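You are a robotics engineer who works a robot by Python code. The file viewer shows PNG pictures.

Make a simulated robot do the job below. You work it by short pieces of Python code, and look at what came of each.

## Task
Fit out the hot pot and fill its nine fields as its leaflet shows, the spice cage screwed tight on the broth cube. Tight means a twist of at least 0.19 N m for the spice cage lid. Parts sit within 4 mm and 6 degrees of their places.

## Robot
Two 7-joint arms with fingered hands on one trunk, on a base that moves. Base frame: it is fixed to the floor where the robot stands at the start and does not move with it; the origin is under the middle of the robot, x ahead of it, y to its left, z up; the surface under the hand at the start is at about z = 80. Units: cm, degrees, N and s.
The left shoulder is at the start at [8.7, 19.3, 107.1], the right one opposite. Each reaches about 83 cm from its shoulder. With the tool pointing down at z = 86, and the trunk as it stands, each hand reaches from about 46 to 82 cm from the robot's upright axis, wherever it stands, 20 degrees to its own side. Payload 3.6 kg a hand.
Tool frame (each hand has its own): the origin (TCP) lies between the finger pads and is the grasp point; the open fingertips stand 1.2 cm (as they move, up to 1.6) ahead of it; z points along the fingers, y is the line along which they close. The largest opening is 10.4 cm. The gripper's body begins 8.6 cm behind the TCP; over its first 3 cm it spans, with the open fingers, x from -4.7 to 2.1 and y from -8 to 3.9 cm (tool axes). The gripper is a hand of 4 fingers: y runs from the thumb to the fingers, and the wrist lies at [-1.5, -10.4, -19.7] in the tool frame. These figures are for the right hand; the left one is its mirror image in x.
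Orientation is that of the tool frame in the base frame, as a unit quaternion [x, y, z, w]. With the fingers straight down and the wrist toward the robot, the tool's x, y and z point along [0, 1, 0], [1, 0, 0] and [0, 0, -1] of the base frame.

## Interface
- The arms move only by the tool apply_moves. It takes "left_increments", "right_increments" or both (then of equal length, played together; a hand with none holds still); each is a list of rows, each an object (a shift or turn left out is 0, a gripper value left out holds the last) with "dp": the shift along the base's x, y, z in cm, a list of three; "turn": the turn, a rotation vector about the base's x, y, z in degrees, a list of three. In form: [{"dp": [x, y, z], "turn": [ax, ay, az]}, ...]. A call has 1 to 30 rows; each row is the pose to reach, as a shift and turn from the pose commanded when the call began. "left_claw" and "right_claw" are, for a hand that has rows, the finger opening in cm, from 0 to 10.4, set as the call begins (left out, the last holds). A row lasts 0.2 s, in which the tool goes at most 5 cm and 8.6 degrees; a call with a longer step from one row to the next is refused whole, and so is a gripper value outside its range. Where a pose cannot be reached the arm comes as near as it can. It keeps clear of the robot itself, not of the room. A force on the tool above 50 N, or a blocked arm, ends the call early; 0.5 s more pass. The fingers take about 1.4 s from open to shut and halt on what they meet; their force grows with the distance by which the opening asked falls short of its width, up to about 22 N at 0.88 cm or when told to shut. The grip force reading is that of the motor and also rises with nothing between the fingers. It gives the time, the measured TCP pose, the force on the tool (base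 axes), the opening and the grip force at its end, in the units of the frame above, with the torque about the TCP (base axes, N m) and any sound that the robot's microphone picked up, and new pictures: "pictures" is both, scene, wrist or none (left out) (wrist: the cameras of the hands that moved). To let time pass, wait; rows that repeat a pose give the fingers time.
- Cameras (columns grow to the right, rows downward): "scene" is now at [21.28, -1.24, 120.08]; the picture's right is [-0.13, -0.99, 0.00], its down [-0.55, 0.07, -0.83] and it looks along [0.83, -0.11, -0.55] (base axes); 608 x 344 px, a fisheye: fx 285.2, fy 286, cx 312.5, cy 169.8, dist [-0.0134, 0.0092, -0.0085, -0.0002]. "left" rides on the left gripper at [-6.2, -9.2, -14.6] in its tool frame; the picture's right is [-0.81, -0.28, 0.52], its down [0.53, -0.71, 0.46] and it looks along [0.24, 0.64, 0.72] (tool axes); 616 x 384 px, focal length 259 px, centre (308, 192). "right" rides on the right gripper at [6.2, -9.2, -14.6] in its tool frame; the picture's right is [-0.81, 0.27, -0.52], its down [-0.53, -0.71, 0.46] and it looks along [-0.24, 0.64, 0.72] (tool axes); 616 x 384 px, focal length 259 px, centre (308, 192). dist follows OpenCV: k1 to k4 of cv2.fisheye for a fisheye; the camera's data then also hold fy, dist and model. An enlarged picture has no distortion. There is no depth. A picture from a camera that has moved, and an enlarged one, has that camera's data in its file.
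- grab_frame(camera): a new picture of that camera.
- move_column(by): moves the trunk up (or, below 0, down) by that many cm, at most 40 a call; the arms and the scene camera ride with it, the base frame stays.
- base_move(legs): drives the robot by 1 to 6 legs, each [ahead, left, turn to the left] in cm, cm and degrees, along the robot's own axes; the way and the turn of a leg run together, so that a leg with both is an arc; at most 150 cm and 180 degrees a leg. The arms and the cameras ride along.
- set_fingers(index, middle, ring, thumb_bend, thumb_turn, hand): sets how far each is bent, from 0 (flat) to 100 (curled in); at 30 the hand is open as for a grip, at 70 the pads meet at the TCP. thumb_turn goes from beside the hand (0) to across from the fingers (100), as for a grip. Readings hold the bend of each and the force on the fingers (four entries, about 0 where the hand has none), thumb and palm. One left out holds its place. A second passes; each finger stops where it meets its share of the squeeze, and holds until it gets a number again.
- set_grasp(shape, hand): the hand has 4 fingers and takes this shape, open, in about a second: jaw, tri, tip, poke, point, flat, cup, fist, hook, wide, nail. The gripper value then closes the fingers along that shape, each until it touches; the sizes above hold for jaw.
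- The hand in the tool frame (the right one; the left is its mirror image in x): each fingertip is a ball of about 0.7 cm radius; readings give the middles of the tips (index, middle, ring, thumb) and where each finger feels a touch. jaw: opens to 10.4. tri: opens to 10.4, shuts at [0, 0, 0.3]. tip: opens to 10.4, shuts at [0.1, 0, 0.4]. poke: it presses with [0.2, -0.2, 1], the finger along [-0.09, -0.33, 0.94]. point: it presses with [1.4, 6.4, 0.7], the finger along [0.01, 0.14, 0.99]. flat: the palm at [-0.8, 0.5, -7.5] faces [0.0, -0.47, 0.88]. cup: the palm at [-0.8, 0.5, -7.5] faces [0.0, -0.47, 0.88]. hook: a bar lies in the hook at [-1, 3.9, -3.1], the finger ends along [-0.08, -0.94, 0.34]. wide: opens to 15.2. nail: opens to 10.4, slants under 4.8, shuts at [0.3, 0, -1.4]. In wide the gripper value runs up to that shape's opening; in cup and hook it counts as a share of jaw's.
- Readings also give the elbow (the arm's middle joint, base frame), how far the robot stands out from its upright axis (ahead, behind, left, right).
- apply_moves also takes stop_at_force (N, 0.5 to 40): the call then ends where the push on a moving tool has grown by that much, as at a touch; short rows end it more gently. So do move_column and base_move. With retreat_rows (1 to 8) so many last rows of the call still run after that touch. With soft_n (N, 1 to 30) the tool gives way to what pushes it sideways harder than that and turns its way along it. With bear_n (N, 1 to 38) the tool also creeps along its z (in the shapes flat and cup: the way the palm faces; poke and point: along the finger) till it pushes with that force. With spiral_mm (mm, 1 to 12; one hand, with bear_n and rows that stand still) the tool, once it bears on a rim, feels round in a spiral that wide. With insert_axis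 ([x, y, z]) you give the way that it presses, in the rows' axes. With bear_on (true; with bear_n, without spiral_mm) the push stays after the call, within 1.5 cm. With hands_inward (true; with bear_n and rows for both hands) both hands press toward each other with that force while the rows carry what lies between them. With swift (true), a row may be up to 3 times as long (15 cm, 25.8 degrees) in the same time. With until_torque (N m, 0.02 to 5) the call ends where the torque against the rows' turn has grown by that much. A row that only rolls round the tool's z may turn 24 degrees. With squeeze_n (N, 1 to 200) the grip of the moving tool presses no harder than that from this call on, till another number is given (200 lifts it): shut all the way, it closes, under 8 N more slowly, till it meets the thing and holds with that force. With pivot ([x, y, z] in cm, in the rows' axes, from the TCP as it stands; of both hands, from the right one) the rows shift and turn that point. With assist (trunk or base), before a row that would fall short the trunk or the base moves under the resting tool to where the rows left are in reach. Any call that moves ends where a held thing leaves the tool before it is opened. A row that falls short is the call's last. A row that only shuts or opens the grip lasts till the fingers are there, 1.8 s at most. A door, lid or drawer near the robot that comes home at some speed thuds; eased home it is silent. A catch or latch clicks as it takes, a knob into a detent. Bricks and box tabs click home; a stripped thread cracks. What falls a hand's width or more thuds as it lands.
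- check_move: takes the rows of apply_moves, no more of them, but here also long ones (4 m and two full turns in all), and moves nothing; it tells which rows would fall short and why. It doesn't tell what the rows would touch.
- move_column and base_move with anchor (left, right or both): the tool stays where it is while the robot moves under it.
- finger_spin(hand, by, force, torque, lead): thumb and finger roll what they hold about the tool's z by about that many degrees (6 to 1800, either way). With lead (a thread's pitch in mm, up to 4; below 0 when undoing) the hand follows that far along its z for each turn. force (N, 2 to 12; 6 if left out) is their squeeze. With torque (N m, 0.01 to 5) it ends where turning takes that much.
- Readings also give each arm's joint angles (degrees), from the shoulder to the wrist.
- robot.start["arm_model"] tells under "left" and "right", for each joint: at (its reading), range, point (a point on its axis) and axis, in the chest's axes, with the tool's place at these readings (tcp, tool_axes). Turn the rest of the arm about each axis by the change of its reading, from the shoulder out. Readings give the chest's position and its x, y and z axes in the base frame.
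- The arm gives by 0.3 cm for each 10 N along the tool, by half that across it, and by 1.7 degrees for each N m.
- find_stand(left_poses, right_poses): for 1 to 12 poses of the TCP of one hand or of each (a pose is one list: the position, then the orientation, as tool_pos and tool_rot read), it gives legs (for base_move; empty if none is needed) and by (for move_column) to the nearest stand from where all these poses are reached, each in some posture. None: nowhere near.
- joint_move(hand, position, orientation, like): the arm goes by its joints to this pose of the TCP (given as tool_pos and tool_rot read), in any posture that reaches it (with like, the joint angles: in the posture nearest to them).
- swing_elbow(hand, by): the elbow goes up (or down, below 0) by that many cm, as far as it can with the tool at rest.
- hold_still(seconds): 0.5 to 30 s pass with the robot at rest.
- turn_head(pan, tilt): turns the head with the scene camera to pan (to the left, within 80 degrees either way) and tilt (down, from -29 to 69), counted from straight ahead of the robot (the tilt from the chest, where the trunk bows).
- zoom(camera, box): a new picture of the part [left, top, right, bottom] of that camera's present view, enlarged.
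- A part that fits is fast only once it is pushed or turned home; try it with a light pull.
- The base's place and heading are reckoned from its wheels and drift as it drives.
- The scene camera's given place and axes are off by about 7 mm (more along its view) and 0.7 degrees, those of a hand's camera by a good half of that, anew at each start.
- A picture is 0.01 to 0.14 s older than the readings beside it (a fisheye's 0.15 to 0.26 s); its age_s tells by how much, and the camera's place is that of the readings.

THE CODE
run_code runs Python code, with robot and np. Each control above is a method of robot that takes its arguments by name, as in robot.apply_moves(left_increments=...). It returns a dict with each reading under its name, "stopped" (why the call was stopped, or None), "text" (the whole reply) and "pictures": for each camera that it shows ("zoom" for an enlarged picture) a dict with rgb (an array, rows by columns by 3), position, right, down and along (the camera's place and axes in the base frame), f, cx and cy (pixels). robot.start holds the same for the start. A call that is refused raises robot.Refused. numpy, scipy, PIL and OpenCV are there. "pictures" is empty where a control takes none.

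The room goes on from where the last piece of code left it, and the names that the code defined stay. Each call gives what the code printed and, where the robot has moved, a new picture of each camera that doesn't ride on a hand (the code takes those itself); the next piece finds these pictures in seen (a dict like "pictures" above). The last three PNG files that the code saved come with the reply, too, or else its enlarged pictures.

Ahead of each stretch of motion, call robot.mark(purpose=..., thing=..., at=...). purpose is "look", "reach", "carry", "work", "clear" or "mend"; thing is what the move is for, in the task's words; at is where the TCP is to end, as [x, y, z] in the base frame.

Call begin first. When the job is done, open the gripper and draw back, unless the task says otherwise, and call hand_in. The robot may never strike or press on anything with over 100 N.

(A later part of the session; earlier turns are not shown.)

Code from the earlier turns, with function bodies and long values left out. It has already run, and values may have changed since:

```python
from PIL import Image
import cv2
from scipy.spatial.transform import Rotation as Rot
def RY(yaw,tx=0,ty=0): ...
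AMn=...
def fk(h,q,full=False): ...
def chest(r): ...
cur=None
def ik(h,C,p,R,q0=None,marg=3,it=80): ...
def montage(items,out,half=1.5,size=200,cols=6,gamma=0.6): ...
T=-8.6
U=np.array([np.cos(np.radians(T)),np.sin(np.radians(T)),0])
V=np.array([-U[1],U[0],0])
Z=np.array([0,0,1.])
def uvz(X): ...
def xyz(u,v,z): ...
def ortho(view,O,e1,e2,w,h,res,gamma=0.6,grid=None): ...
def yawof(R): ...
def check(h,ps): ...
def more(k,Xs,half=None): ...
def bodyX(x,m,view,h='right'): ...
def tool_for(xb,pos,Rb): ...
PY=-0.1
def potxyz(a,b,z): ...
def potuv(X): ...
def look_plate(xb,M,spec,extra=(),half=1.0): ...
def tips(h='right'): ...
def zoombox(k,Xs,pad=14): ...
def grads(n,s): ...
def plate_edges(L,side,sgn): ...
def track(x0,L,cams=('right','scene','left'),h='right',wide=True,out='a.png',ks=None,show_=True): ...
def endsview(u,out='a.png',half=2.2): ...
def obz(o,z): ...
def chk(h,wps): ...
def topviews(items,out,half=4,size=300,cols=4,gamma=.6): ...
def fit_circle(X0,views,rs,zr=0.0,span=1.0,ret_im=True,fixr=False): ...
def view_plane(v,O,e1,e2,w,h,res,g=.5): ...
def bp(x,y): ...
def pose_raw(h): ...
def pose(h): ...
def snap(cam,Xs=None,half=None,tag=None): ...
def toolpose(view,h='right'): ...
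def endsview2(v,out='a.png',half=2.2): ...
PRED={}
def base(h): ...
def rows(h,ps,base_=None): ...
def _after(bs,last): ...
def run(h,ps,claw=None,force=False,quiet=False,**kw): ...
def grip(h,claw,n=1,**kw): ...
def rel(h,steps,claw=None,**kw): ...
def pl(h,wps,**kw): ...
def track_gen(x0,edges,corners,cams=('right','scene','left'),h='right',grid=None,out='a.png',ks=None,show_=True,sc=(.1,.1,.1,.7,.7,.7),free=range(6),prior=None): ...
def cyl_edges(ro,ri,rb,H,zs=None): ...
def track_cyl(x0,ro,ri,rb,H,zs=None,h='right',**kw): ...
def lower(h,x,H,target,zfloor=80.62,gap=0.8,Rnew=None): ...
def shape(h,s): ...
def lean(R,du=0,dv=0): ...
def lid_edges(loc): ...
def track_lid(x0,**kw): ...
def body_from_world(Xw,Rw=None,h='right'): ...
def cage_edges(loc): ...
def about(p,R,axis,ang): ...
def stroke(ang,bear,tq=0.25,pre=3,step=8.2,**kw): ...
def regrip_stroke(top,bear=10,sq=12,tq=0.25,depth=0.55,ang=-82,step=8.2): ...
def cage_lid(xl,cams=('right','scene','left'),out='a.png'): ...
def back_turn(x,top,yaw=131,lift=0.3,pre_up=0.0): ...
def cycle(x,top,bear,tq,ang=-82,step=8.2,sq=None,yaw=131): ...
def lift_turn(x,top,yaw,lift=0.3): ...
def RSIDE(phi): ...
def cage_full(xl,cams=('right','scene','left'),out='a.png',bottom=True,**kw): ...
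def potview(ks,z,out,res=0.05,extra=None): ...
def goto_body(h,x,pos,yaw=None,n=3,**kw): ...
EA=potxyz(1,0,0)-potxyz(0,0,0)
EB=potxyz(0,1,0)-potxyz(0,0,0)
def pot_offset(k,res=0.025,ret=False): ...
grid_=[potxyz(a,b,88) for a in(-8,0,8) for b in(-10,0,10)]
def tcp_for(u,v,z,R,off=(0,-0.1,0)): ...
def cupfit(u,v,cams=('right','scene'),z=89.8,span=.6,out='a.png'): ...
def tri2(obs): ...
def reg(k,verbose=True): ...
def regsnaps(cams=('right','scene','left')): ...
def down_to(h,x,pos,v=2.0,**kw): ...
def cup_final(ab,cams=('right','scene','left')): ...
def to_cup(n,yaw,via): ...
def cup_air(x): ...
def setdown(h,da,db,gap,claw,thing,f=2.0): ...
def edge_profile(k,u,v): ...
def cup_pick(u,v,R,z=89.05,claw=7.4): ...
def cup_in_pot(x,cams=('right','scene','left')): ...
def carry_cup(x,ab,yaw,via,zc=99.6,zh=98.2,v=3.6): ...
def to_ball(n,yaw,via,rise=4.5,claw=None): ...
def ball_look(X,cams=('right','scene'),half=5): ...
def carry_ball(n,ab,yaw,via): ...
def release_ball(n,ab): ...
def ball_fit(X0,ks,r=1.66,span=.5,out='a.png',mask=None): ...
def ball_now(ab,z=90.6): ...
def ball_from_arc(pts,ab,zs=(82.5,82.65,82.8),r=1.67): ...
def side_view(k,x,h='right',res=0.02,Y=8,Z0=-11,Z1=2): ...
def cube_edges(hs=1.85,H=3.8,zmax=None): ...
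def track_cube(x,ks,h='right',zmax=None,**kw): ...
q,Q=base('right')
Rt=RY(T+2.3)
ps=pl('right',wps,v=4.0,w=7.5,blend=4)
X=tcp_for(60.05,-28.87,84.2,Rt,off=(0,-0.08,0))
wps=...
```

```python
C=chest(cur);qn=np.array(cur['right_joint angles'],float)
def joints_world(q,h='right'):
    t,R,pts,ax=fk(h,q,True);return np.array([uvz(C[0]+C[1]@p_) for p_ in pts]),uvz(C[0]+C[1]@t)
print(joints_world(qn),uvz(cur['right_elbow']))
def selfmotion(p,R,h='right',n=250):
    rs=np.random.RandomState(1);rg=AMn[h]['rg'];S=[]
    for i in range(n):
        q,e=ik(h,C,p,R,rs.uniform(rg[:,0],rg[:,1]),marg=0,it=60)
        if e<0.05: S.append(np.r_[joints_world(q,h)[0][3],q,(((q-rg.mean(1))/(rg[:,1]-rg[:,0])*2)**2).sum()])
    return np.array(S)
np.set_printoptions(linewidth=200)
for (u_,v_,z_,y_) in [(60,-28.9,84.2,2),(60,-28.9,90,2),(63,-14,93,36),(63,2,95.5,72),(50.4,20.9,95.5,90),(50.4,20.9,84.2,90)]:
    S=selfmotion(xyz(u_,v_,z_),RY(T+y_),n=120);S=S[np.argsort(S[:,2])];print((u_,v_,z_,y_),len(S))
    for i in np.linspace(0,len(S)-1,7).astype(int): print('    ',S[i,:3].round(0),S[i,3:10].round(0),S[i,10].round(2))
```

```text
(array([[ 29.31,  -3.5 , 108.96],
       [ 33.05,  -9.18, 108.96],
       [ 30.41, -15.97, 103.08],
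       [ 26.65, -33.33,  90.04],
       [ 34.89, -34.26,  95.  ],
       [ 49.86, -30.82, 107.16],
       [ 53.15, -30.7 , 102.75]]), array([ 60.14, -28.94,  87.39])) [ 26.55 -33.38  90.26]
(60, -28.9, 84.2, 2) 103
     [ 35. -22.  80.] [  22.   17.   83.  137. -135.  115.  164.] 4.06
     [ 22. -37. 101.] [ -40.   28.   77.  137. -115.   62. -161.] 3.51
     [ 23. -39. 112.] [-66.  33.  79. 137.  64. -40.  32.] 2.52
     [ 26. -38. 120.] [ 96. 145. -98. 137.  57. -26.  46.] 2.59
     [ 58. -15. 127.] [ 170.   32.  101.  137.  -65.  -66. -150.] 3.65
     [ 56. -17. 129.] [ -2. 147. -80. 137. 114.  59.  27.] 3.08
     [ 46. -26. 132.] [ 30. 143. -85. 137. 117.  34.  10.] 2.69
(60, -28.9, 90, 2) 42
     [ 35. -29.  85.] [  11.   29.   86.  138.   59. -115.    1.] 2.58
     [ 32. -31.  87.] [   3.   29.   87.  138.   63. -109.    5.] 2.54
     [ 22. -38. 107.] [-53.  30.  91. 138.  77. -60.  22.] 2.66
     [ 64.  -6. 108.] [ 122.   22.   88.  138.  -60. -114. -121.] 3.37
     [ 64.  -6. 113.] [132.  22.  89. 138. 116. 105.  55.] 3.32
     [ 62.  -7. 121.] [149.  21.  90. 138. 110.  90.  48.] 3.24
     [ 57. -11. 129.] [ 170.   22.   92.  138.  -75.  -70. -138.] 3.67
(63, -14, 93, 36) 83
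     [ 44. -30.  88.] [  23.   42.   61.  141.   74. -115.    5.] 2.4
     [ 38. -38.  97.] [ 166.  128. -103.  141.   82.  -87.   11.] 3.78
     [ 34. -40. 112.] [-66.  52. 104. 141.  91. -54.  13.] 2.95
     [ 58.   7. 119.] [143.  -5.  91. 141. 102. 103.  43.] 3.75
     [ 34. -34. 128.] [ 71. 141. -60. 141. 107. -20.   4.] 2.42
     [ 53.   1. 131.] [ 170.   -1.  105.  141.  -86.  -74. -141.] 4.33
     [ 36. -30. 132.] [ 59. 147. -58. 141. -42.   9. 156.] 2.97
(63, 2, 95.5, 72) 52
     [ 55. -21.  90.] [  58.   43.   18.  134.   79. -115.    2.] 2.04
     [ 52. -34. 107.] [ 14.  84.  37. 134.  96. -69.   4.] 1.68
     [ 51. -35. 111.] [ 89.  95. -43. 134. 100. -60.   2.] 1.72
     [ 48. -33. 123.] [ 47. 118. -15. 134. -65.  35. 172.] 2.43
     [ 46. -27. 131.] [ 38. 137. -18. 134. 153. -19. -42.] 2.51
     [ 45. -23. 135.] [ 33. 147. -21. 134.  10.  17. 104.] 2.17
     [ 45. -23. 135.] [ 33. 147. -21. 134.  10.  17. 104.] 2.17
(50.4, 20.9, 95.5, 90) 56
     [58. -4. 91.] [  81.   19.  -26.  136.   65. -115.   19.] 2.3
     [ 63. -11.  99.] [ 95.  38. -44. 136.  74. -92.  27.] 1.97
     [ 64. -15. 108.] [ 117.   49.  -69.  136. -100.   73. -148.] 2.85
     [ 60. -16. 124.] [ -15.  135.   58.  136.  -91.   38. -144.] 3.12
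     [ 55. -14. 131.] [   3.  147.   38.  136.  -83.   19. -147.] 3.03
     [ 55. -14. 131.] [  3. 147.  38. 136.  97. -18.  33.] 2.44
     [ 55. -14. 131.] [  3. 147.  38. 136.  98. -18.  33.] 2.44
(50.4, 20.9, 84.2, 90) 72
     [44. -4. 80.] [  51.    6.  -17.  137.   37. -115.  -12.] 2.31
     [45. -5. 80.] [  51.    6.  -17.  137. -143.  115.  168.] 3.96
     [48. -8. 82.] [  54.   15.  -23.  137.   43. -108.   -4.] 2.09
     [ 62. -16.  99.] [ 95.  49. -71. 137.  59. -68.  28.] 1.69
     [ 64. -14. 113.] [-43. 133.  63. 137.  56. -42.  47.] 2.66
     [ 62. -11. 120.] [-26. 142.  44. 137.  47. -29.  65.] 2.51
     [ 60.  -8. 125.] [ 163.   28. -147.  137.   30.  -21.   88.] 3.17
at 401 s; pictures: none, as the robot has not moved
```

```python
Rt=RY(T+2.0);X=tcp_for(60.03,-28.83,84.12,Rt,off=(0,-0.08,0))
run('right',pl('right',[(X+Z*1.8,Rt),(X,Rt)],v=1.3,blend=1.2),quiet=True);print(uvz(pose('right')[0]),uvz(X))
grip('right',0,n=1,squeeze_n=8)
xt=track_cube(body_from_world(xyz(60.03,-28.83,84.35),Rt),{c:snap(c) for c in('right',)},free=[0,1,5])
```

```text
[ 59.98 -28.85  84.03] [ 60.11 -28.83  84.12]
t=404.0 right uvz=[ 59.98 -28.85  84.04] yaw-T=1.93 ztilt(u,v)=[-0.15 -0.17] F=[0.6, -0.2, 0.3] Tq=[0.02, 0.01, 0.0] gap=3.23 grip=7.8 ff=[4.0, 3.8, 0.1, 0.0, 7.7, 0.0] stopped=None
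   tips [[0.79, 2.29, 0.38], [-0.79, 2.29, 0.35], [-2.53, -0.72, -6.19], [0.02, -2.52, 0.25]] q [-11.5, 22.3, 78.1, 136.8, 59.7, -87.5, 5.6] elbow [ 25.14 -31.69  88.66] trunk [-32.0, 21.6]
   >> ['left_mean force: [0.01, -0.16, -0.09]', 'right_mean force: [0.34, -0.02, 0.06]', 'right_touch: [[0.9, 1.81, 0.46], [-0.79, 1.8, 0.42], -, [0.02, -2.02, 0.28]]', "right joints allow a turn about the tool's z of: [20.0, -210.0]"]
t 404.0 x [ 0.03 -0.15 -0.31 -0.16  0.16  0.61] scores [-31, -31, -31, -31, -31, -31]
   top [  1.53 -59.76  84.35] uvz [ 59.83 -28.82  84.35] bottom [  1.53 -59.76  80.55] yaw-pot 1.4 tilt [ 0. -0.]
at 404 s; pictures: scene, a.png
```

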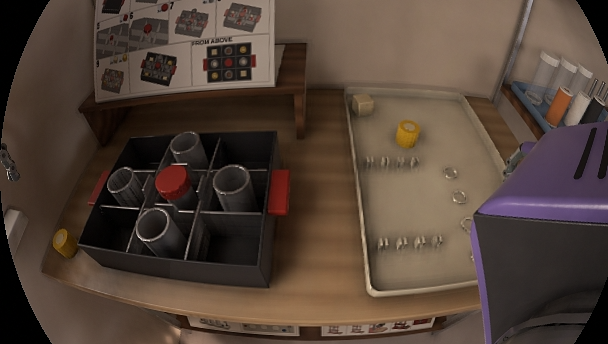

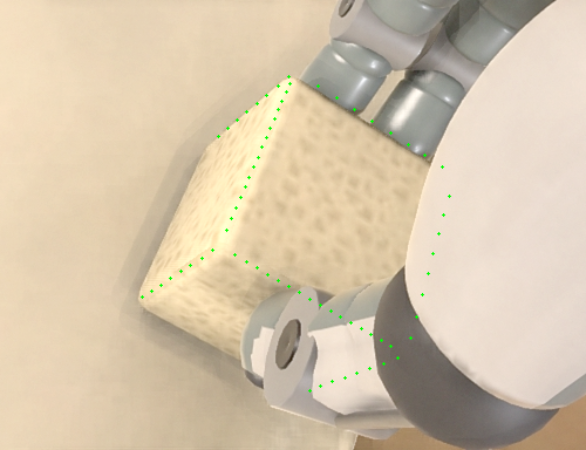

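```python
q,Q=base('right');xt[2]=-0.38
tp,tR=tool_for(xt,potxyz(-8,-10,95.2),RY(T+PY+90))
robot.mark(purpose='carry',thing='tofu',at=[float(a) for a in tp-Z*(95.2-84.42)])
wps=[(q+Z*9.5+U*0.5,Q),(xyz(63,-15,97),RY(T+38)),(xyz(62,2,97),RY(T+76)),(tp+Z*1.6-V*2+U*1,tR),(tp,tR)]
ps=pl('right',wps,v=3.4,w=6.5,blend=4);print(len(ps),check('right',ps)[1].split('\n')[0][:300])
run('right',ps)
xt=track_cube(xt,regsnaps(('right','left')))
```

```text
23 every row is in reach
t=409.1 right uvz=[50.42 21.19 94.69] yaw-T=90.25 ztilt(u,v)=[-0.14 -0.19] F=[-0.1, 0.2, 0.0] Tq=[0.02, 0.01, -0.02] gap=3.25 grip=8.3 ff=[3.9, 4.4, 0.0, 0.0, 8.3, 0.0] stopped=None
   tips [[0.82, 2.34, 0.37], [-0.92, 2.32, 0.41], [-2.5, -0.52, -6.53], [0.02, -2.52, 0.25]] q [-24.4, 132.3, 66.9, 135.5, 85.7, -44.1, 35.5] elbow [ 61.31 -15.75 120.24] trunk [-32.0, 21.6]
   >> ['right_touch: [[0.91, 1.77, 0.4], [-0.92, 1.8, 0.44], -, [0.04, -2.0, 0.27]]', "right joints allow a turn about the tool's z of: [50.0, -80.0]"]
  R359 a [-0.19]  R359 b [-0.09, 0.36]
  L360 a [0.09, 0.11, 0.11]  L360 b [-0.19, -0.24, -0.19, -0.24]
t 409.1 x [-0.22  0.06  0.2   2.25 -0.43  1.33] scores [-57, -57, -57, -57, -57, -57]
   top [-7.75 -9.7  94.49] uvz [50.64 21.25 94.49] bottom [-7.73 -9.86 90.69] yaw-pot 89.0 tilt [ 0.3 -2.4]
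at 409 s; pictures: scene, a.png
```

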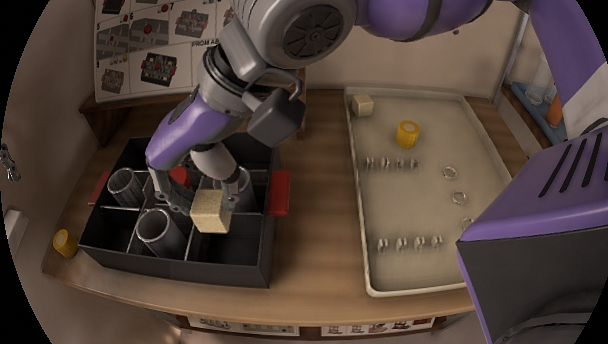

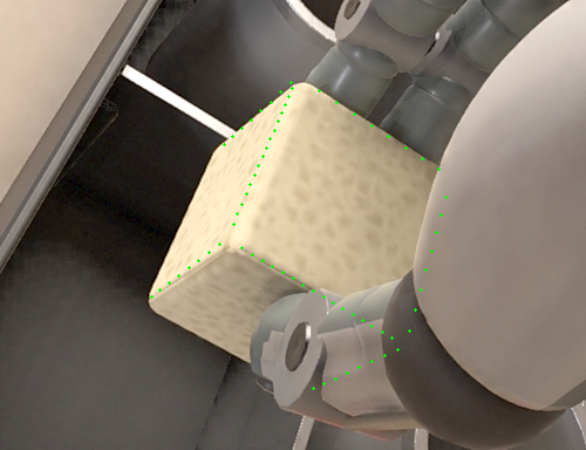

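```python
ks={c:snap(c,grid_) for c in('right','scene')};reg(ks['scene']);print(pot_offset(ks['right']))
x0=np.array([0.03,-0.12,-0.38,0,0,.5])
xt=track_cube(x0,ks,prior=np.array([.3,.1,.1,1.5,1.5,3]))
xt_=track_cube(x0,{'right':ks['right']},prior=np.array([.3,.1,.05,1.5,1.5,3]),out='b.png')
potview([ks['right'],ks['scene']],87.2,'c.png')
```

```text
S362 a [-0.01, -0.01]  S362 b [0.06, 0.06]
{'a-4_-13': (np.float64(-0.19), 0.125), 'a-4_6': (np.float64(-0.16), 0.026), 'a+4_-13': (np.float64(-0.19), 0.083), 'a+4_6': (np.float64(0.39), 0.035), 'b-5_-10.5': (np.float64(-0.06), 0.135), 'b-5_5': (np.float64(-0.09), 0.57), 'b+5_-10.5': (np.float64(0.36), 0.151), 'b+5_5': (np.float64(0.16), -0.001)}
t 409.1 x [ 0.03 -0.18 -0.27 -0.76 -0.02  0.79] scores [-82, -82, -82, -81, -81, -79]
   top [-7.99 -9.94 94.97] uvz [50.4  21.01 94.97] bottom [-8.   -9.91 91.17] yaw-pot 89.6 tilt [-0.1  0.6]
t 409.1 x [ 0.07 -0.21 -0.33 -0.81 -0.11  1.18] scores [-50, -50, -50, -50, -50, -50]
   top [-8.04 -9.98 95.03] uvz [50.35 20.98 95.03] bottom [-8.04 -9.94 91.23] yaw-pot 89.2 tilt [-0.   0.6]
at 409 s; pictures: a.png, b.png, c.png
```

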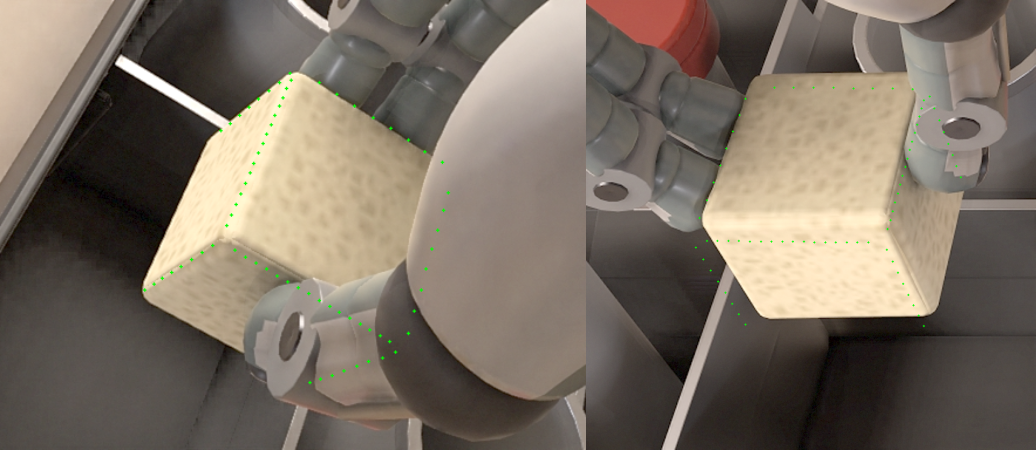

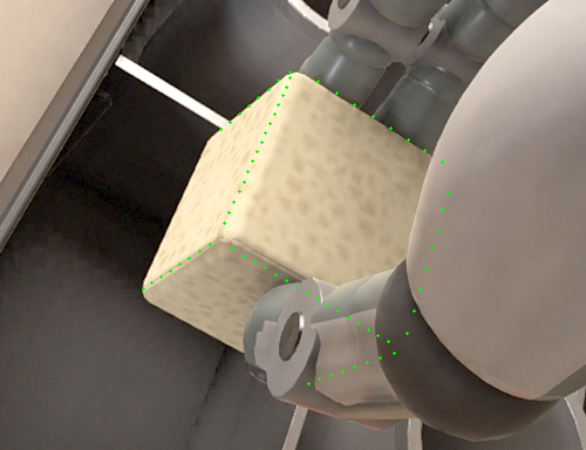

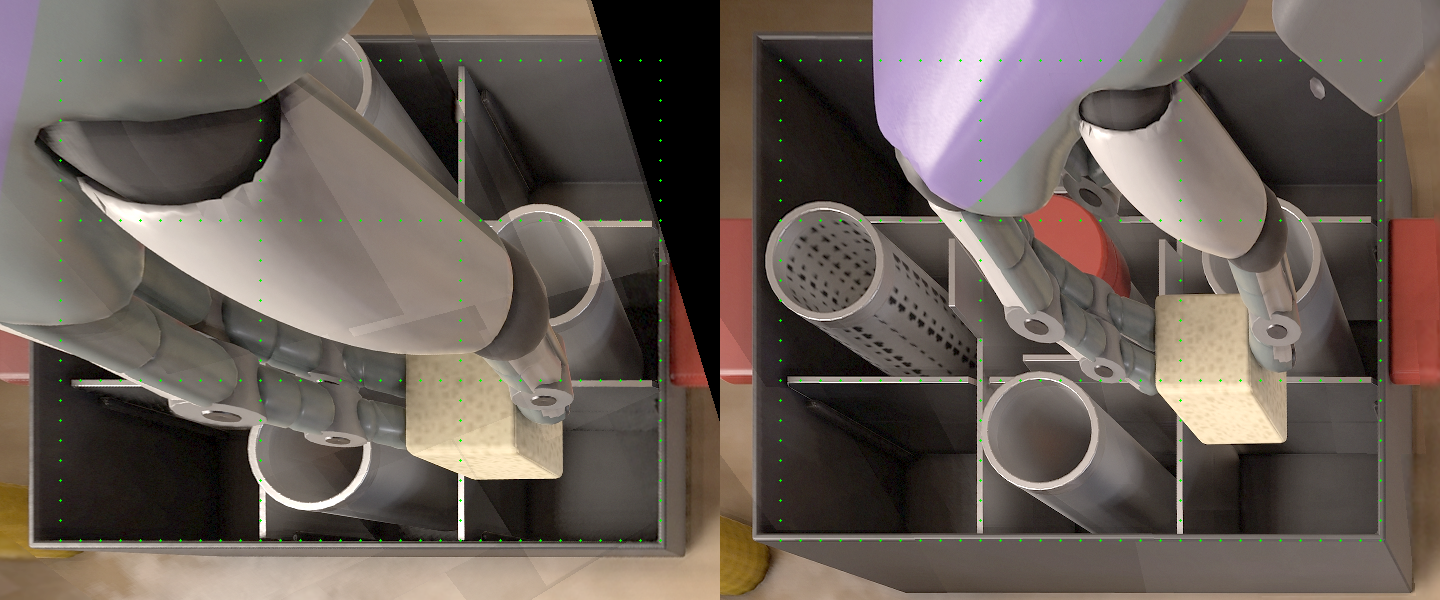

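```python
xt=np.array([0.05,-0.17,-0.34,-0.7,0,0.9])
def body_target(x,ab,H,gap,yaw,du=0,dv=0):
    "tool pose with the body's foot centre at ab, gap over the floor; the tool upright but for the lean"
    R=lean(RY(T+PY+yaw+x[5]),du,dv);foot=x[:3]+Rot.from_rotvec(x[3:],degrees=True).apply([0,0,H]);return potxyz(*ab,80.62+gap)-R.apply(foot),R
tp,tR=body_target(xt,(-8-0.12,-10.1),3.8,0.55,90,dv=1.5)
print(potuv(tp),yawof(tR*Rot.from_rotvec(xt[3:],degrees=True))-T-PY)
run('right',pl('right',[(tp+Z*7,tR),(tp+Z*4.3,tR)],v=2,blend=2))
ks={c:snap(c,grid_) for c in('right','scene')};print(pot_offset(ks['right']));reg(ks['scene'])
xt_=track_cube(xt,ks,prior=np.array([.3,.2,.1,1.5,1.5,3]))
```

```text
[ -8.07 -10.07  84.63] 89.99988889830419
t=410.4 right uvz=[50.5  20.97 88.98] yaw-T=90.64 ztilt(u,v)=[0.07 1.44] F=[-0.6, 0.7, -1.1] Tq=[0.0, 0.0, 0.01] gap=3.25 grip=8.0 ff=[4.0, 4.3, 0.0, 0.0, 8.4, 0.0] stopped=None
   tips [[0.82, 2.34, 0.37], [-0.92, 2.32, 0.41], [-2.5, -0.52, -6.53], [0.02, -2.52, 0.25]] q [-32.3, 132.0, 61.6, 138.1, 66.8, -39.9, 44.1] elbow [ 62.78 -15.52 117.31] trunk [-32.0, 21.6]
   >> ['right_touch: [[0.89, 1.84, 0.4], [-0.83, 1.78, 0.45], -, [-0.02, -2.02, 0.28]]', "right joints allow a turn about the tool's z of: [20.0, -10.0]"]
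{'a-4_-13': (np.float64(0.11), 0.011), 'a-4_6': (np.float64(-0.04), 0.013), 'a+4_-13': (np.float64(0.19), 0.082), 'a+4_6': (np.float64(-0.41), 0.001), 'b-5_-10.5': (np.float64(0.09), 0.13), 'b-5_5': (np.float64(0.06), 0.126), 'b+5_-10.5': (np.float64(0.06), 0.01), 'b+5_5': (np.float64(-0.06), -0.002)}
  S364 a [0.01, 0.01]  S364 b [0.06, 0.06, 0.04]
t 410.4 x [ 0.05 -0.08 -0.16 -0.18 -0.24  0.58] scores [-113, -113, -113, -113, -113, -112]
   top [ -7.94 -10.07  89.14] uvz [50.45 20.88 89.14] bottom [-7.92 -9.96 85.34] yaw-pot 90.2 tilt [0.3 1.6]
at 410 s; pictures: scene, a.png
```

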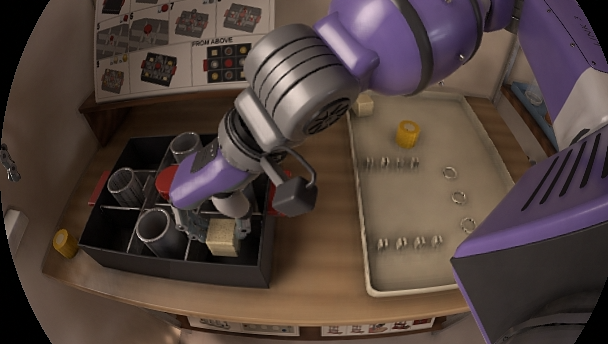

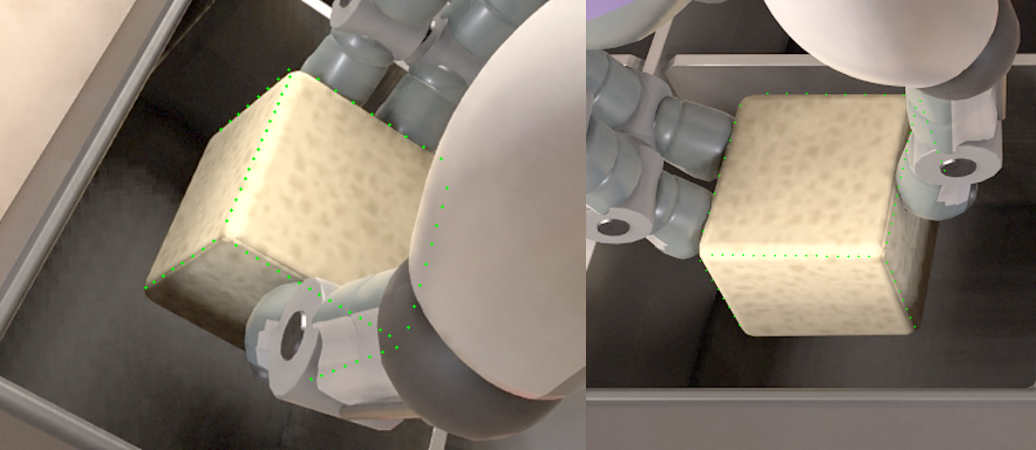

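```python
rel('right',[(-0.03,-0.08,-d) for d in(0.5,1.0,1.5,2.0,2.5,3.0,3.45,3.85,4.15,4.35)],stop_at_force=3)
ks={c:snap(c,grid_) for c in('right','scene')};print(pot_offset(ks['right']));reg(ks['scene'])
xt_=track_cube(xt,ks,prior=np.array([.3,.2,.1,1.5,1.5,3]),zmax=1.5)
p,R=pose('right');montage([('f',p+R.apply([0,4.5,-3.3]),k) for k in list(ks.values())+[snap('left',[p+R.apply([0,4.5,-3.3])])]],'b.png',half=4,size=450,cols=3)
```

```text
t=412.9 right uvz=[50.27 20.98 85.13] yaw-T=90.69 ztilt(u,v)=[-0.03  1.48] F=[0.1, -1.5, -1.5] Tq=[0.01, -0.01, -0.03] gap=3.25 grip=7.8 ff=[3.8, 6.0, 0.0, 0.1, 8.5, 0.0] stopped=stopped in row 10 (right hand): the force on the tool changed by as much as was asked; the commanded pose now lies on the row's line, as far along as the tool got
   tips [[0.82, 2.34, 0.37], [-0.92, 2.32, 0.41], [-2.5, -0.52, -6.53], [0.02, -2.52, 0.25]] q [-40.0, 132.3, 60.8, 137.5, 56.1, -39.9, 48.0] elbow [ 63.37 -14.54 114.53] trunk [-32.2, 21.4]
   >> ['right_touch: [[0.91, 1.77, 0.3], [-0.89, 1.85, 0.41], -, [0.0, -2.06, 0.34]]', "right joints allow a turn about the tool's z of: [50.0, -10.0]", "stopped in row 10 (right hand): the force on the tool changed by as much as was asked; the commanded pose now lies on the row's line, as far along as the tool got"]
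{'a-4_-13': (np.float64(0.34), -0.0), 'a-4_6': (np.float64(-0.06), 0.167), 'a+4_-13': (np.float64(-0.01), 0.059), 'a+4_6': (np.float64(-0.31), 0.001), 'b-5_-10.5': (np.float64(0.21), 0.036), 'b-5_5': (np.float64(0.09), 0.001), 'b+5_-10.5': (np.float64(0.06), 0.006), 'b+5_5': (np.float64(0.06), 0.0)}
  S366 a [0.01, 0.04]  S366 b [0.11, 0.04, 0.04]
t 412.9 x [ 0.09 -0.37 -0.41 -0.22  0.52  1.01] scores [-65, -65, -65, -65, -65, -65]
   top [ -8.21 -10.36  85.53] uvz [50.18 20.59 85.53] bottom [ -8.25 -10.25  81.74] yaw-pot 89.8 tilt [-0.5  1.7]
at 413 s; pictures: scene, a.png, b.png
```

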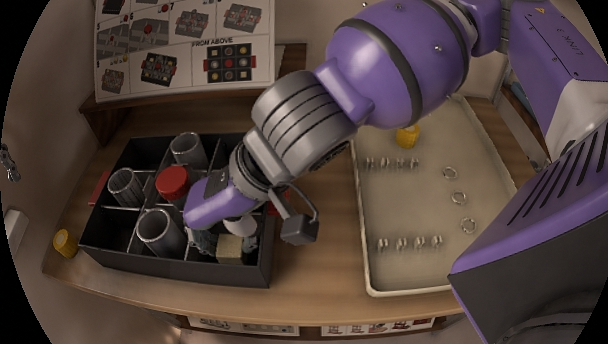

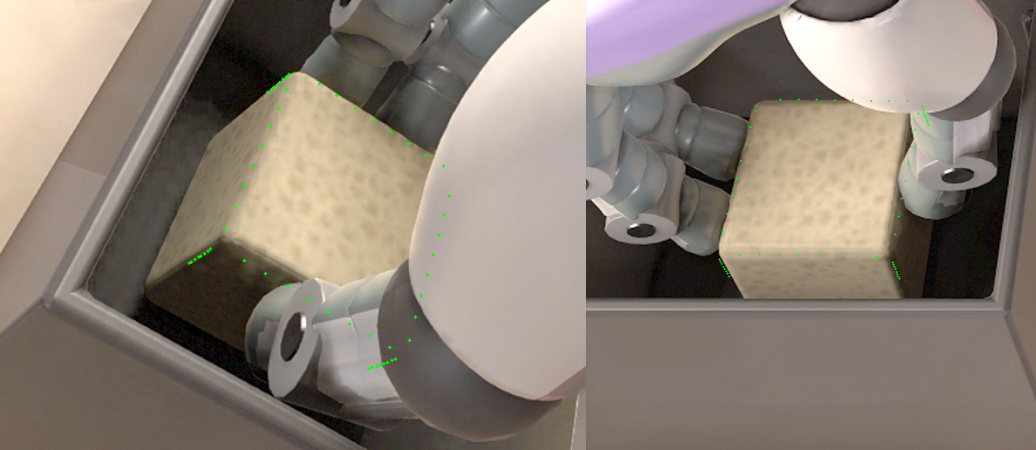

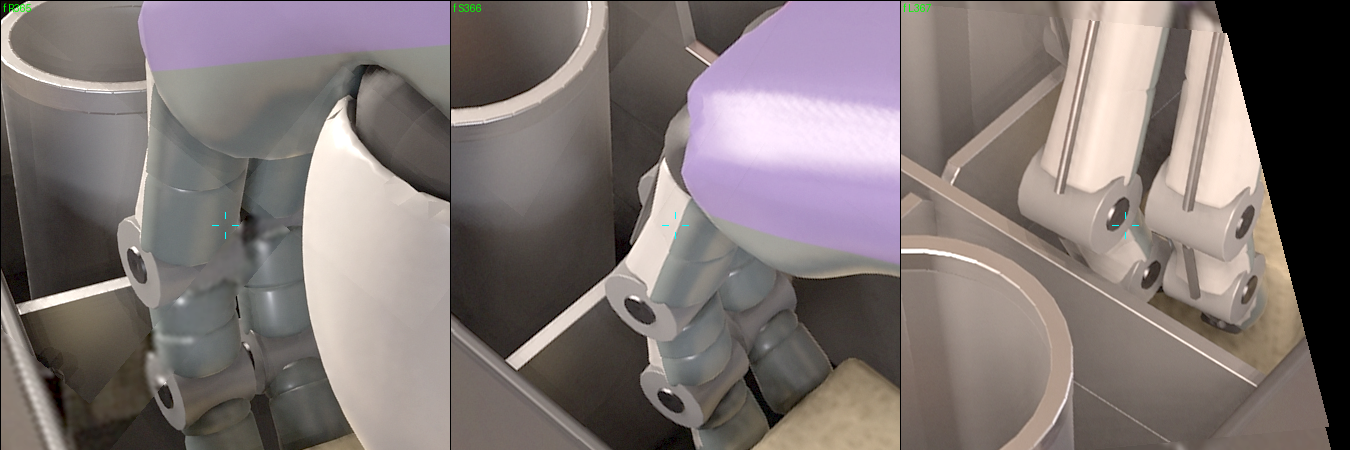

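```python
def field_view(ks,ab,zs,out='a.png',half=6,res=0.025,sq=1.9,circ=None):
    rows_=[]
    for z in zs:
        ims=[]
        for k in ks:
            im=ortho(k,potxyz(ab[0]+half,ab[1]+half,z),-EB,-EA,2*half,2*half,res,.5).copy()
            P=lambda a,b:(int(round((ab[1]+half-b)/res-.5)),int(round((ab[0]+half-a)/res-.5)))
            if z>87:
                for a in((-12,12) if z>88 else(-4.15,-3.85,3.85,4.15)):
                    for b in np.arange(-15,15.1,.5): cv2.circle(im,P(a,b),1,(0,255,0),-1)
                for b in((-15,15) if z>88 else(-5.15,-4.85,4.85,5.15)):
                    for a in np.arange(-12,12.1,.5): cv2.circle(im,P(a,b),1,(0,255,0),-1)
            elif circ:
                for t in np.linspace(0,2*np.pi,40):
                    for r in circ: cv2.circle(im,P(ab[0]+r*np.cos(t),ab[1]+r*np.sin(t)),1,(0,0,255),-1)
            else:
                for t in np.linspace(-sq,sq,11):
                    for s in(-sq,sq): cv2.circle(im,P(ab[0]+t,ab[1]+s),1,(0,0,255),-1);cv2.circle(im,P(ab[0]+s,ab[1]+t),1,(0,0,255),-1)
            cv2.putText(im,f'{k} z={z:.2f}',(4,14),0,.45,(0,255,0));ims.append(im)
        rows_.append(np.hstack(ims))
    Image.fromarray(np.vstack(rows_)).save(out) if len(ks)>=len(zs) else Image.fromarray(np.hstack([np.vstack(np.split(r,len(ks),1)) for r in rows_])).save(out)
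fp=[potxyz(-8+a,-10+b,86) for a in(-4,0,4) for b in(-5,0,5)]
for k in ks.values(): more(k,fp,half=.7)
field_view(list(ks.values()),(-8,-10),[88.1,87.2,85.45])
```

```text
at 413 s; pictures: a.png
```

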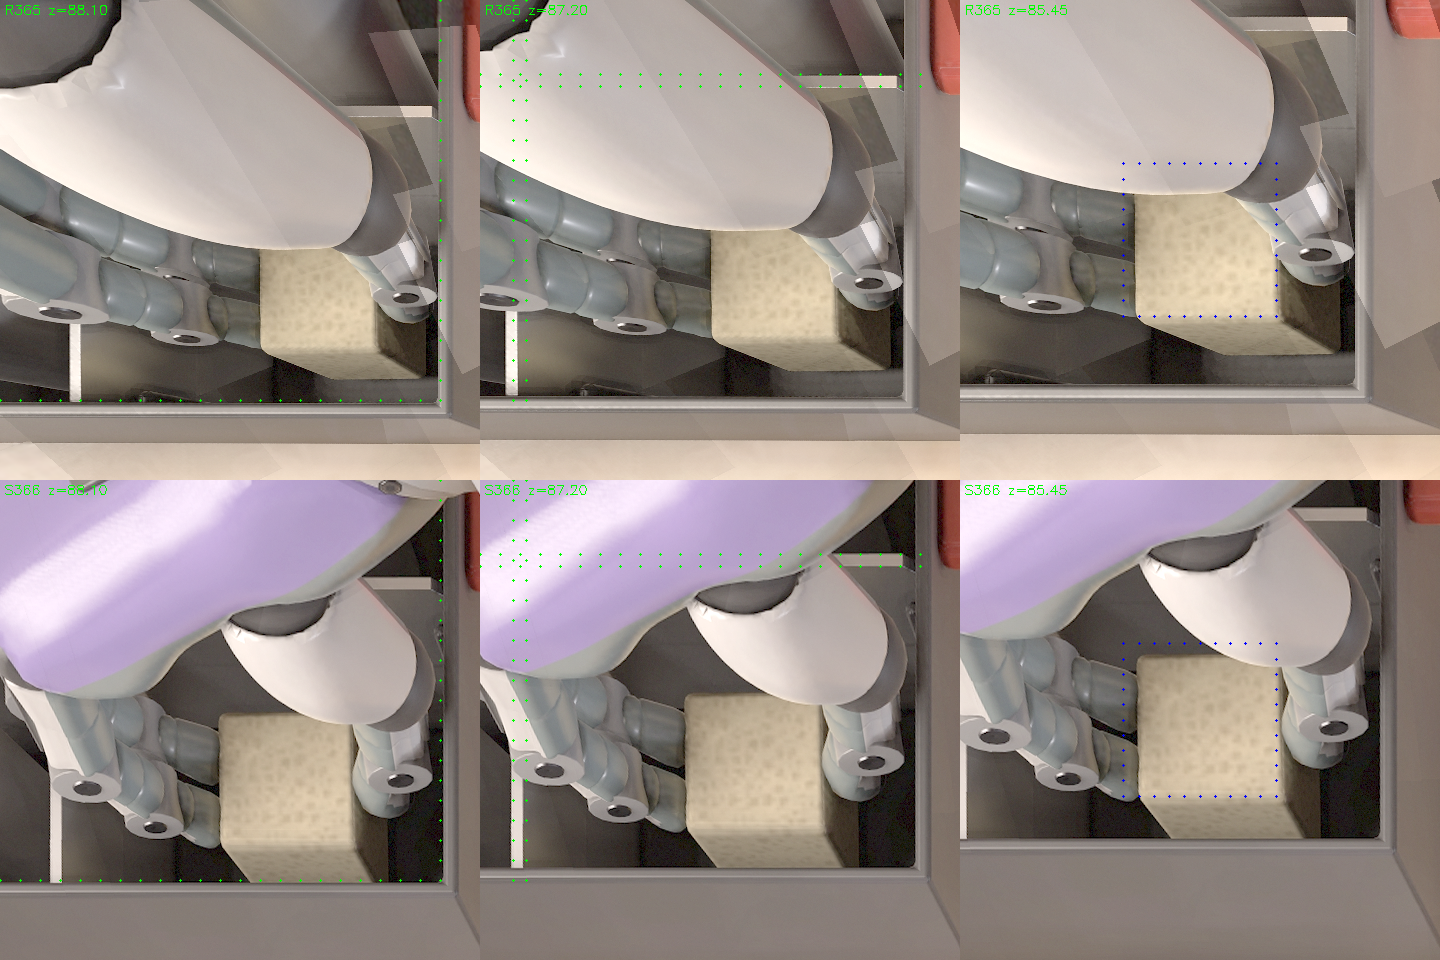

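```python
PRED.pop('right',None)
rel('right',[(0.09,0.04,-0.25),(0.17,0.08,-0.5),(0.17,0.08,-0.7),(0.17,0.08,-0.85),(0.17,0.08,-0.98),(0.17,0.08,-1.1),(0.17,0.08,-1.22),(0.17,0.08,-1.34),(0.17,0.08,-1.46)],stop_at_force=2.5)
ks={c:snap(c,grid_+fp,half=.8) for c in('right','scene')};reg(ks['scene'])
field_view(list(ks.values()),(-8,-10),[88.1,87.2,84.42])
```

```text
t=413.9 right uvz=[50.29 20.98 85.12] yaw-T=90.70 ztilt(u,v)=[-0.01  1.53] F=[-0.4, -1.2, -0.1] Tq=[0.09, -0.04, 0.01] gap=3.25 grip=8.4 ff=[3.7, 6.1, 0.1, 0.1, 8.4, 0.0] stopped=stopped in row 2 (right hand): the force on the tool changed by as much as was asked; the commanded pose now lies on the row's line, as far along as the tool got
   tips [[0.82, 2.34, 0.37], [-0.92, 2.32, 0.41], [-2.5, -0.52, -6.53], [-0.01, -2.66, 0.24]] q [-40.0, 132.3, 60.7, 137.5, 56.0, -39.8, 48.0] elbow [ 63.37 -14.54 114.53] trunk [-32.2, 21.4]
   >> ['right_touch: [[0.94, 1.85, 0.4], [-0.94, 1.82, 0.39], -, [-0.01, -1.99, 0.29]]', "right joints allow a turn about the tool's z of: [50.0, -10.0]", "stopped in row 2 (right hand): the force on the tool changed by as much as was asked; the commanded pose now lies on the row's line, as far along as the tool got"]
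  S369 a [0.04, 0.04]  S369 b [0.11, 0.06, 0.06]
at 414 s; pictures: scene, a.png
```

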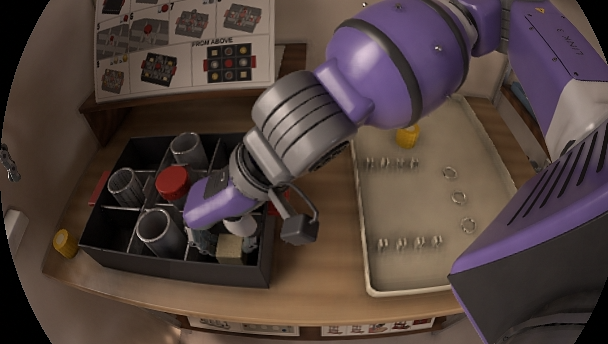

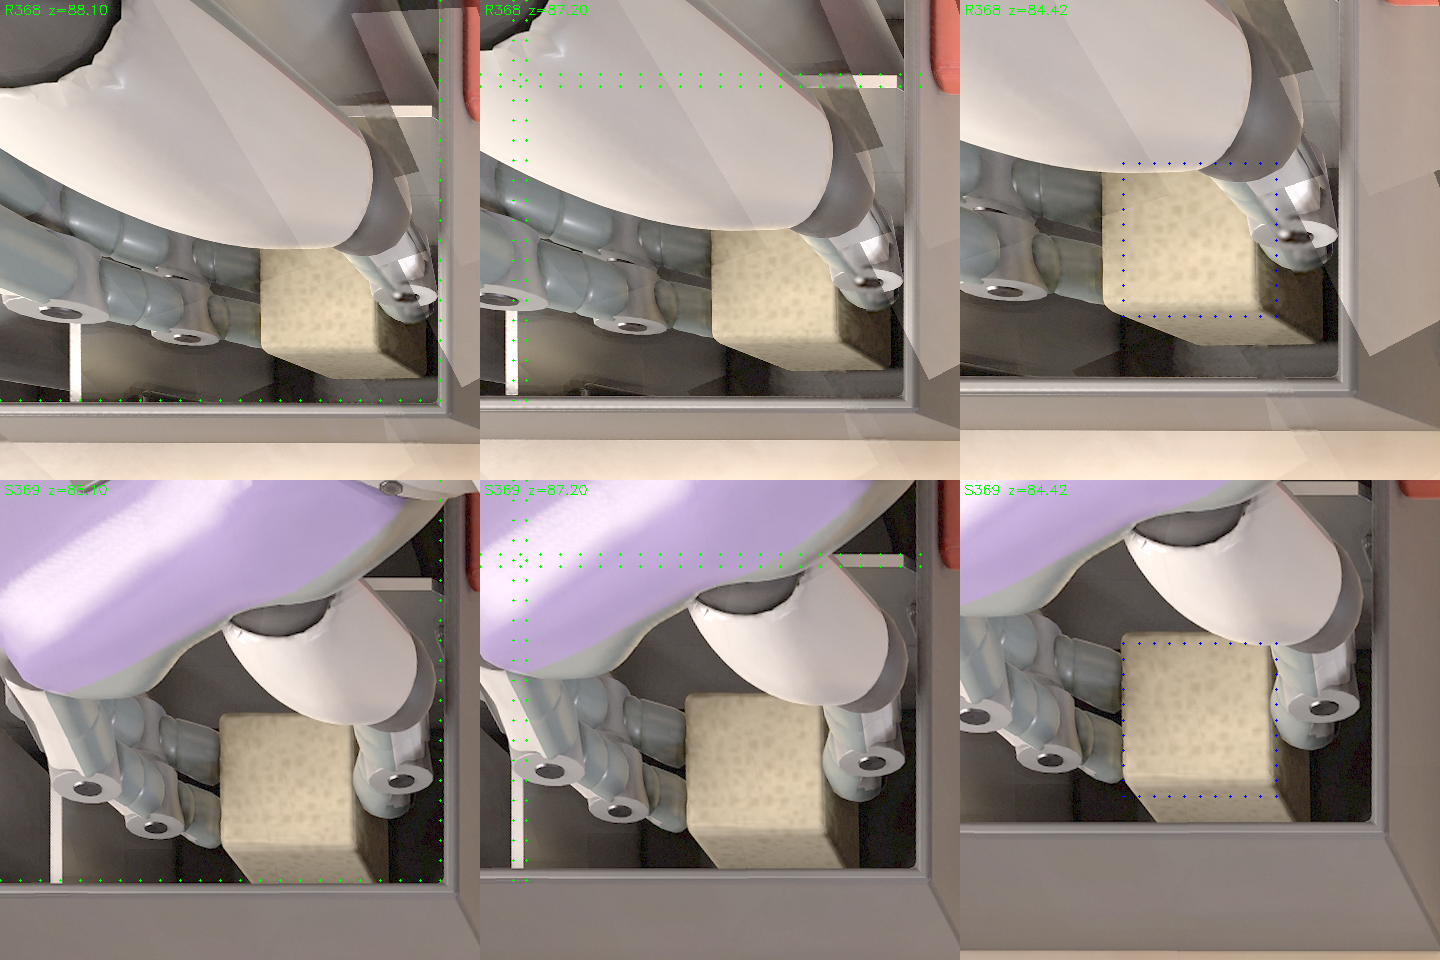

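```python
PRED.pop('right',None)
rel('right',[(0.1,0.0,0.2),(0.2,0.1,0.38)],squeeze_n=3)
ks={c:snap(c,grid_+fp,half=.8) for c in('right','scene')};reg(ks['scene'])
zt=pose('right')[0][2]+0.33
field_view(list(ks.values()),(-8,-10),[88.1,87.2,zt])
print([k for k in cur if 'bend' in k],[cur[k] for k in cur if 'bend' in k])
```

```text
t=414.7 right uvz=[50.46 20.98 85.54] yaw-T=90.72 ztilt(u,v)=[-0.04  1.57] F=[-1.3, -0.6, 0.5] Tq=[0.07, -0.02, 0.01] gap=3.06 grip=3.5 ff=[1.9, 3.2, 0.0, 0.0, 4.6, 0.0] stopped=None
   tips [[0.82, 2.34, 0.37], [-0.92, 2.32, 0.41], [-2.53, -0.49, -6.36], [-0.01, -2.66, 0.24]] q [-39.2, 132.4, 60.7, 137.1, 57.4, -39.5, 47.2] elbow [ 63.19 -14.94 114.99] trunk [-32.2, 21.4]
   >> ['right_touch: [[0.87, 1.8, 0.4], [-0.84, 1.81, 0.36], -, [-0.01, -2.02, 0.28]]', "right joints allow a turn about the tool's z of: [50.0, -10.0]"]
  S371 a [0.01, 0.04]  S371 b [0.11, 0.06, 0.06]
['left_bend', 'right_bend'] [[42.0, 41.0, 95.0, 41.0, 99.0], [57.0, 58.0, 100.0, 57.0, 100.0]]
at 415 s; pictures: scene, a.png
```

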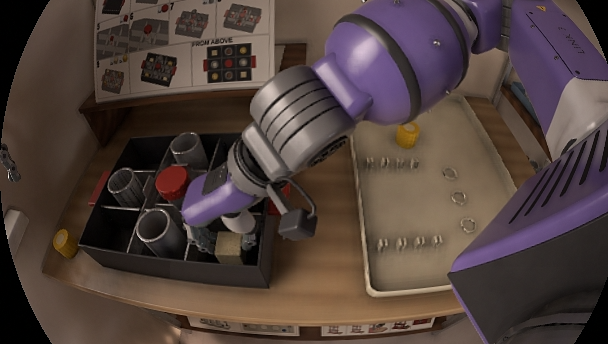

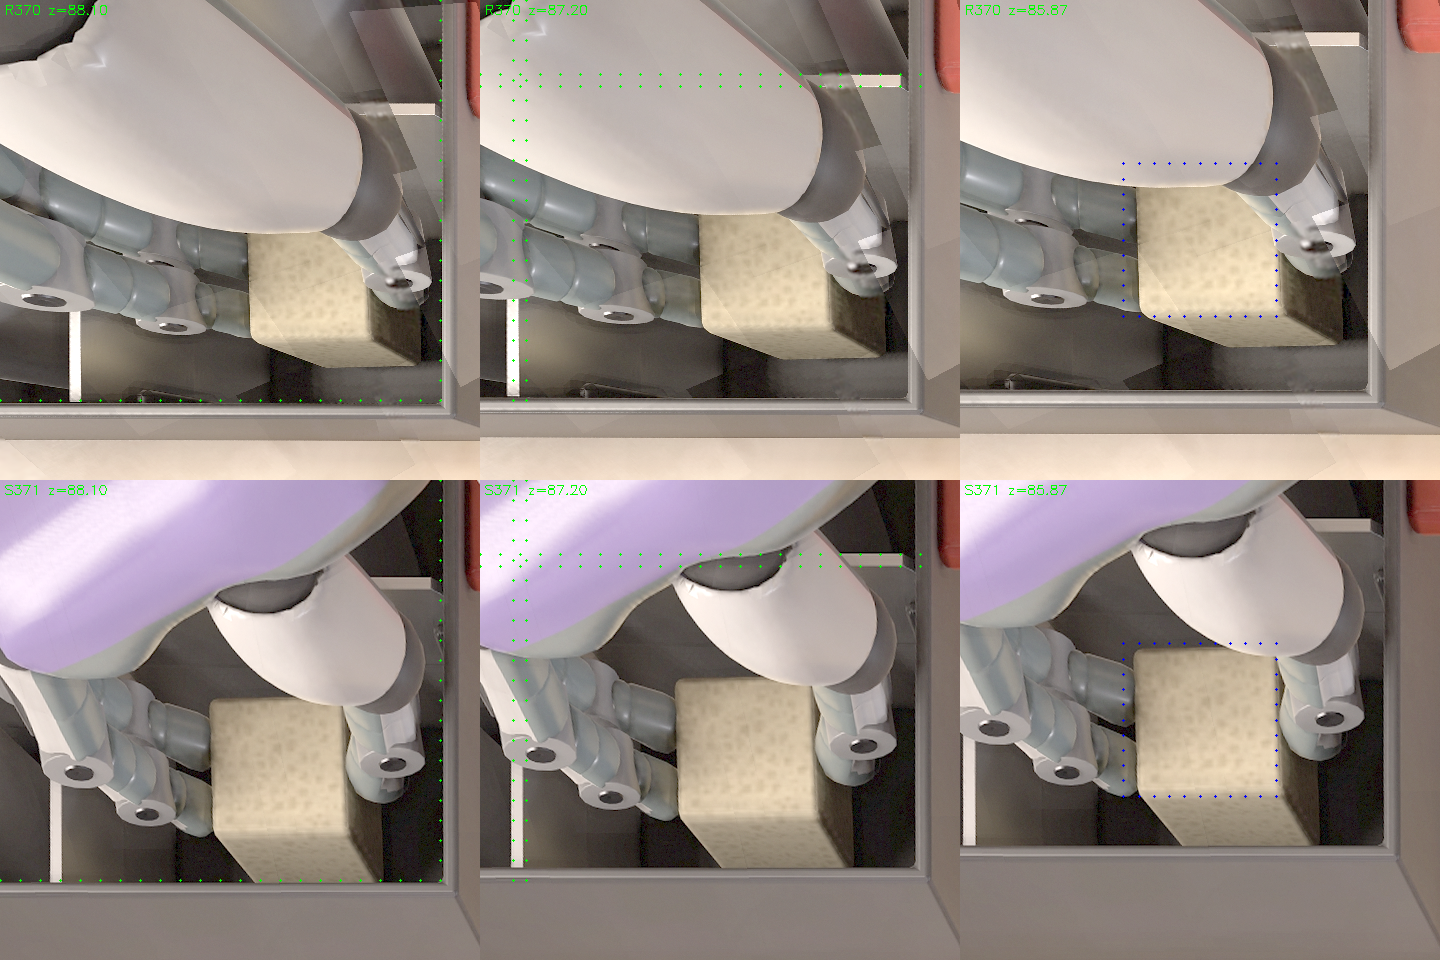

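```python
robot.mark(purpose='clear',thing='tofu',at=[float(a) for a in pose('right')[0]+Z*9])
grip('right',3.9,n=1)
ks={c:snap(c,grid_+fp,half=.8) for c in('right','scene')};reg(ks['scene'])
field_view(list(ks.values()),(-8,-10),[88.1,87.2,84.42])
```

```text
t=416.0 right uvz=[50.46 20.75 85.53] yaw-T=90.59 ztilt(u,v)=[-0.08  1.52] F=[0.4, -4.1, -0.6] Tq=[0.05, 0.01, -0.04] gap=3.78 grip=0.0 ff=[0.0, 3.7, 0.1, 0.0, 0.0, 0.0] stopped=None
   tips [[0.9, 2.6, 0.44], [-0.91, 2.53, 0.39], [-2.53, -0.49, -6.36], [-0.03, -3.01, 0.4]] q [-39.2, 132.2, 60.6, 137.3, 57.3, -39.6, 47.3] elbow [ 63.21 -15.01 114.71] trunk [-32.2, 21.4]
   >> ['left_mean force: [-0.08, -0.16, 0.19]', 'right_mean force: [-0.15, -2.05, 0.2]', 'right_touch: [-, [-0.92, 5.16, -1.47], -, -]', "right joints allow a turn about the tool's z of: [50.0, -10.0]"]
  S373 a [0.01, 0.04]  S373 b [0.16, 0.06, 0.06]
at 416 s; pictures: scene, a.png
```

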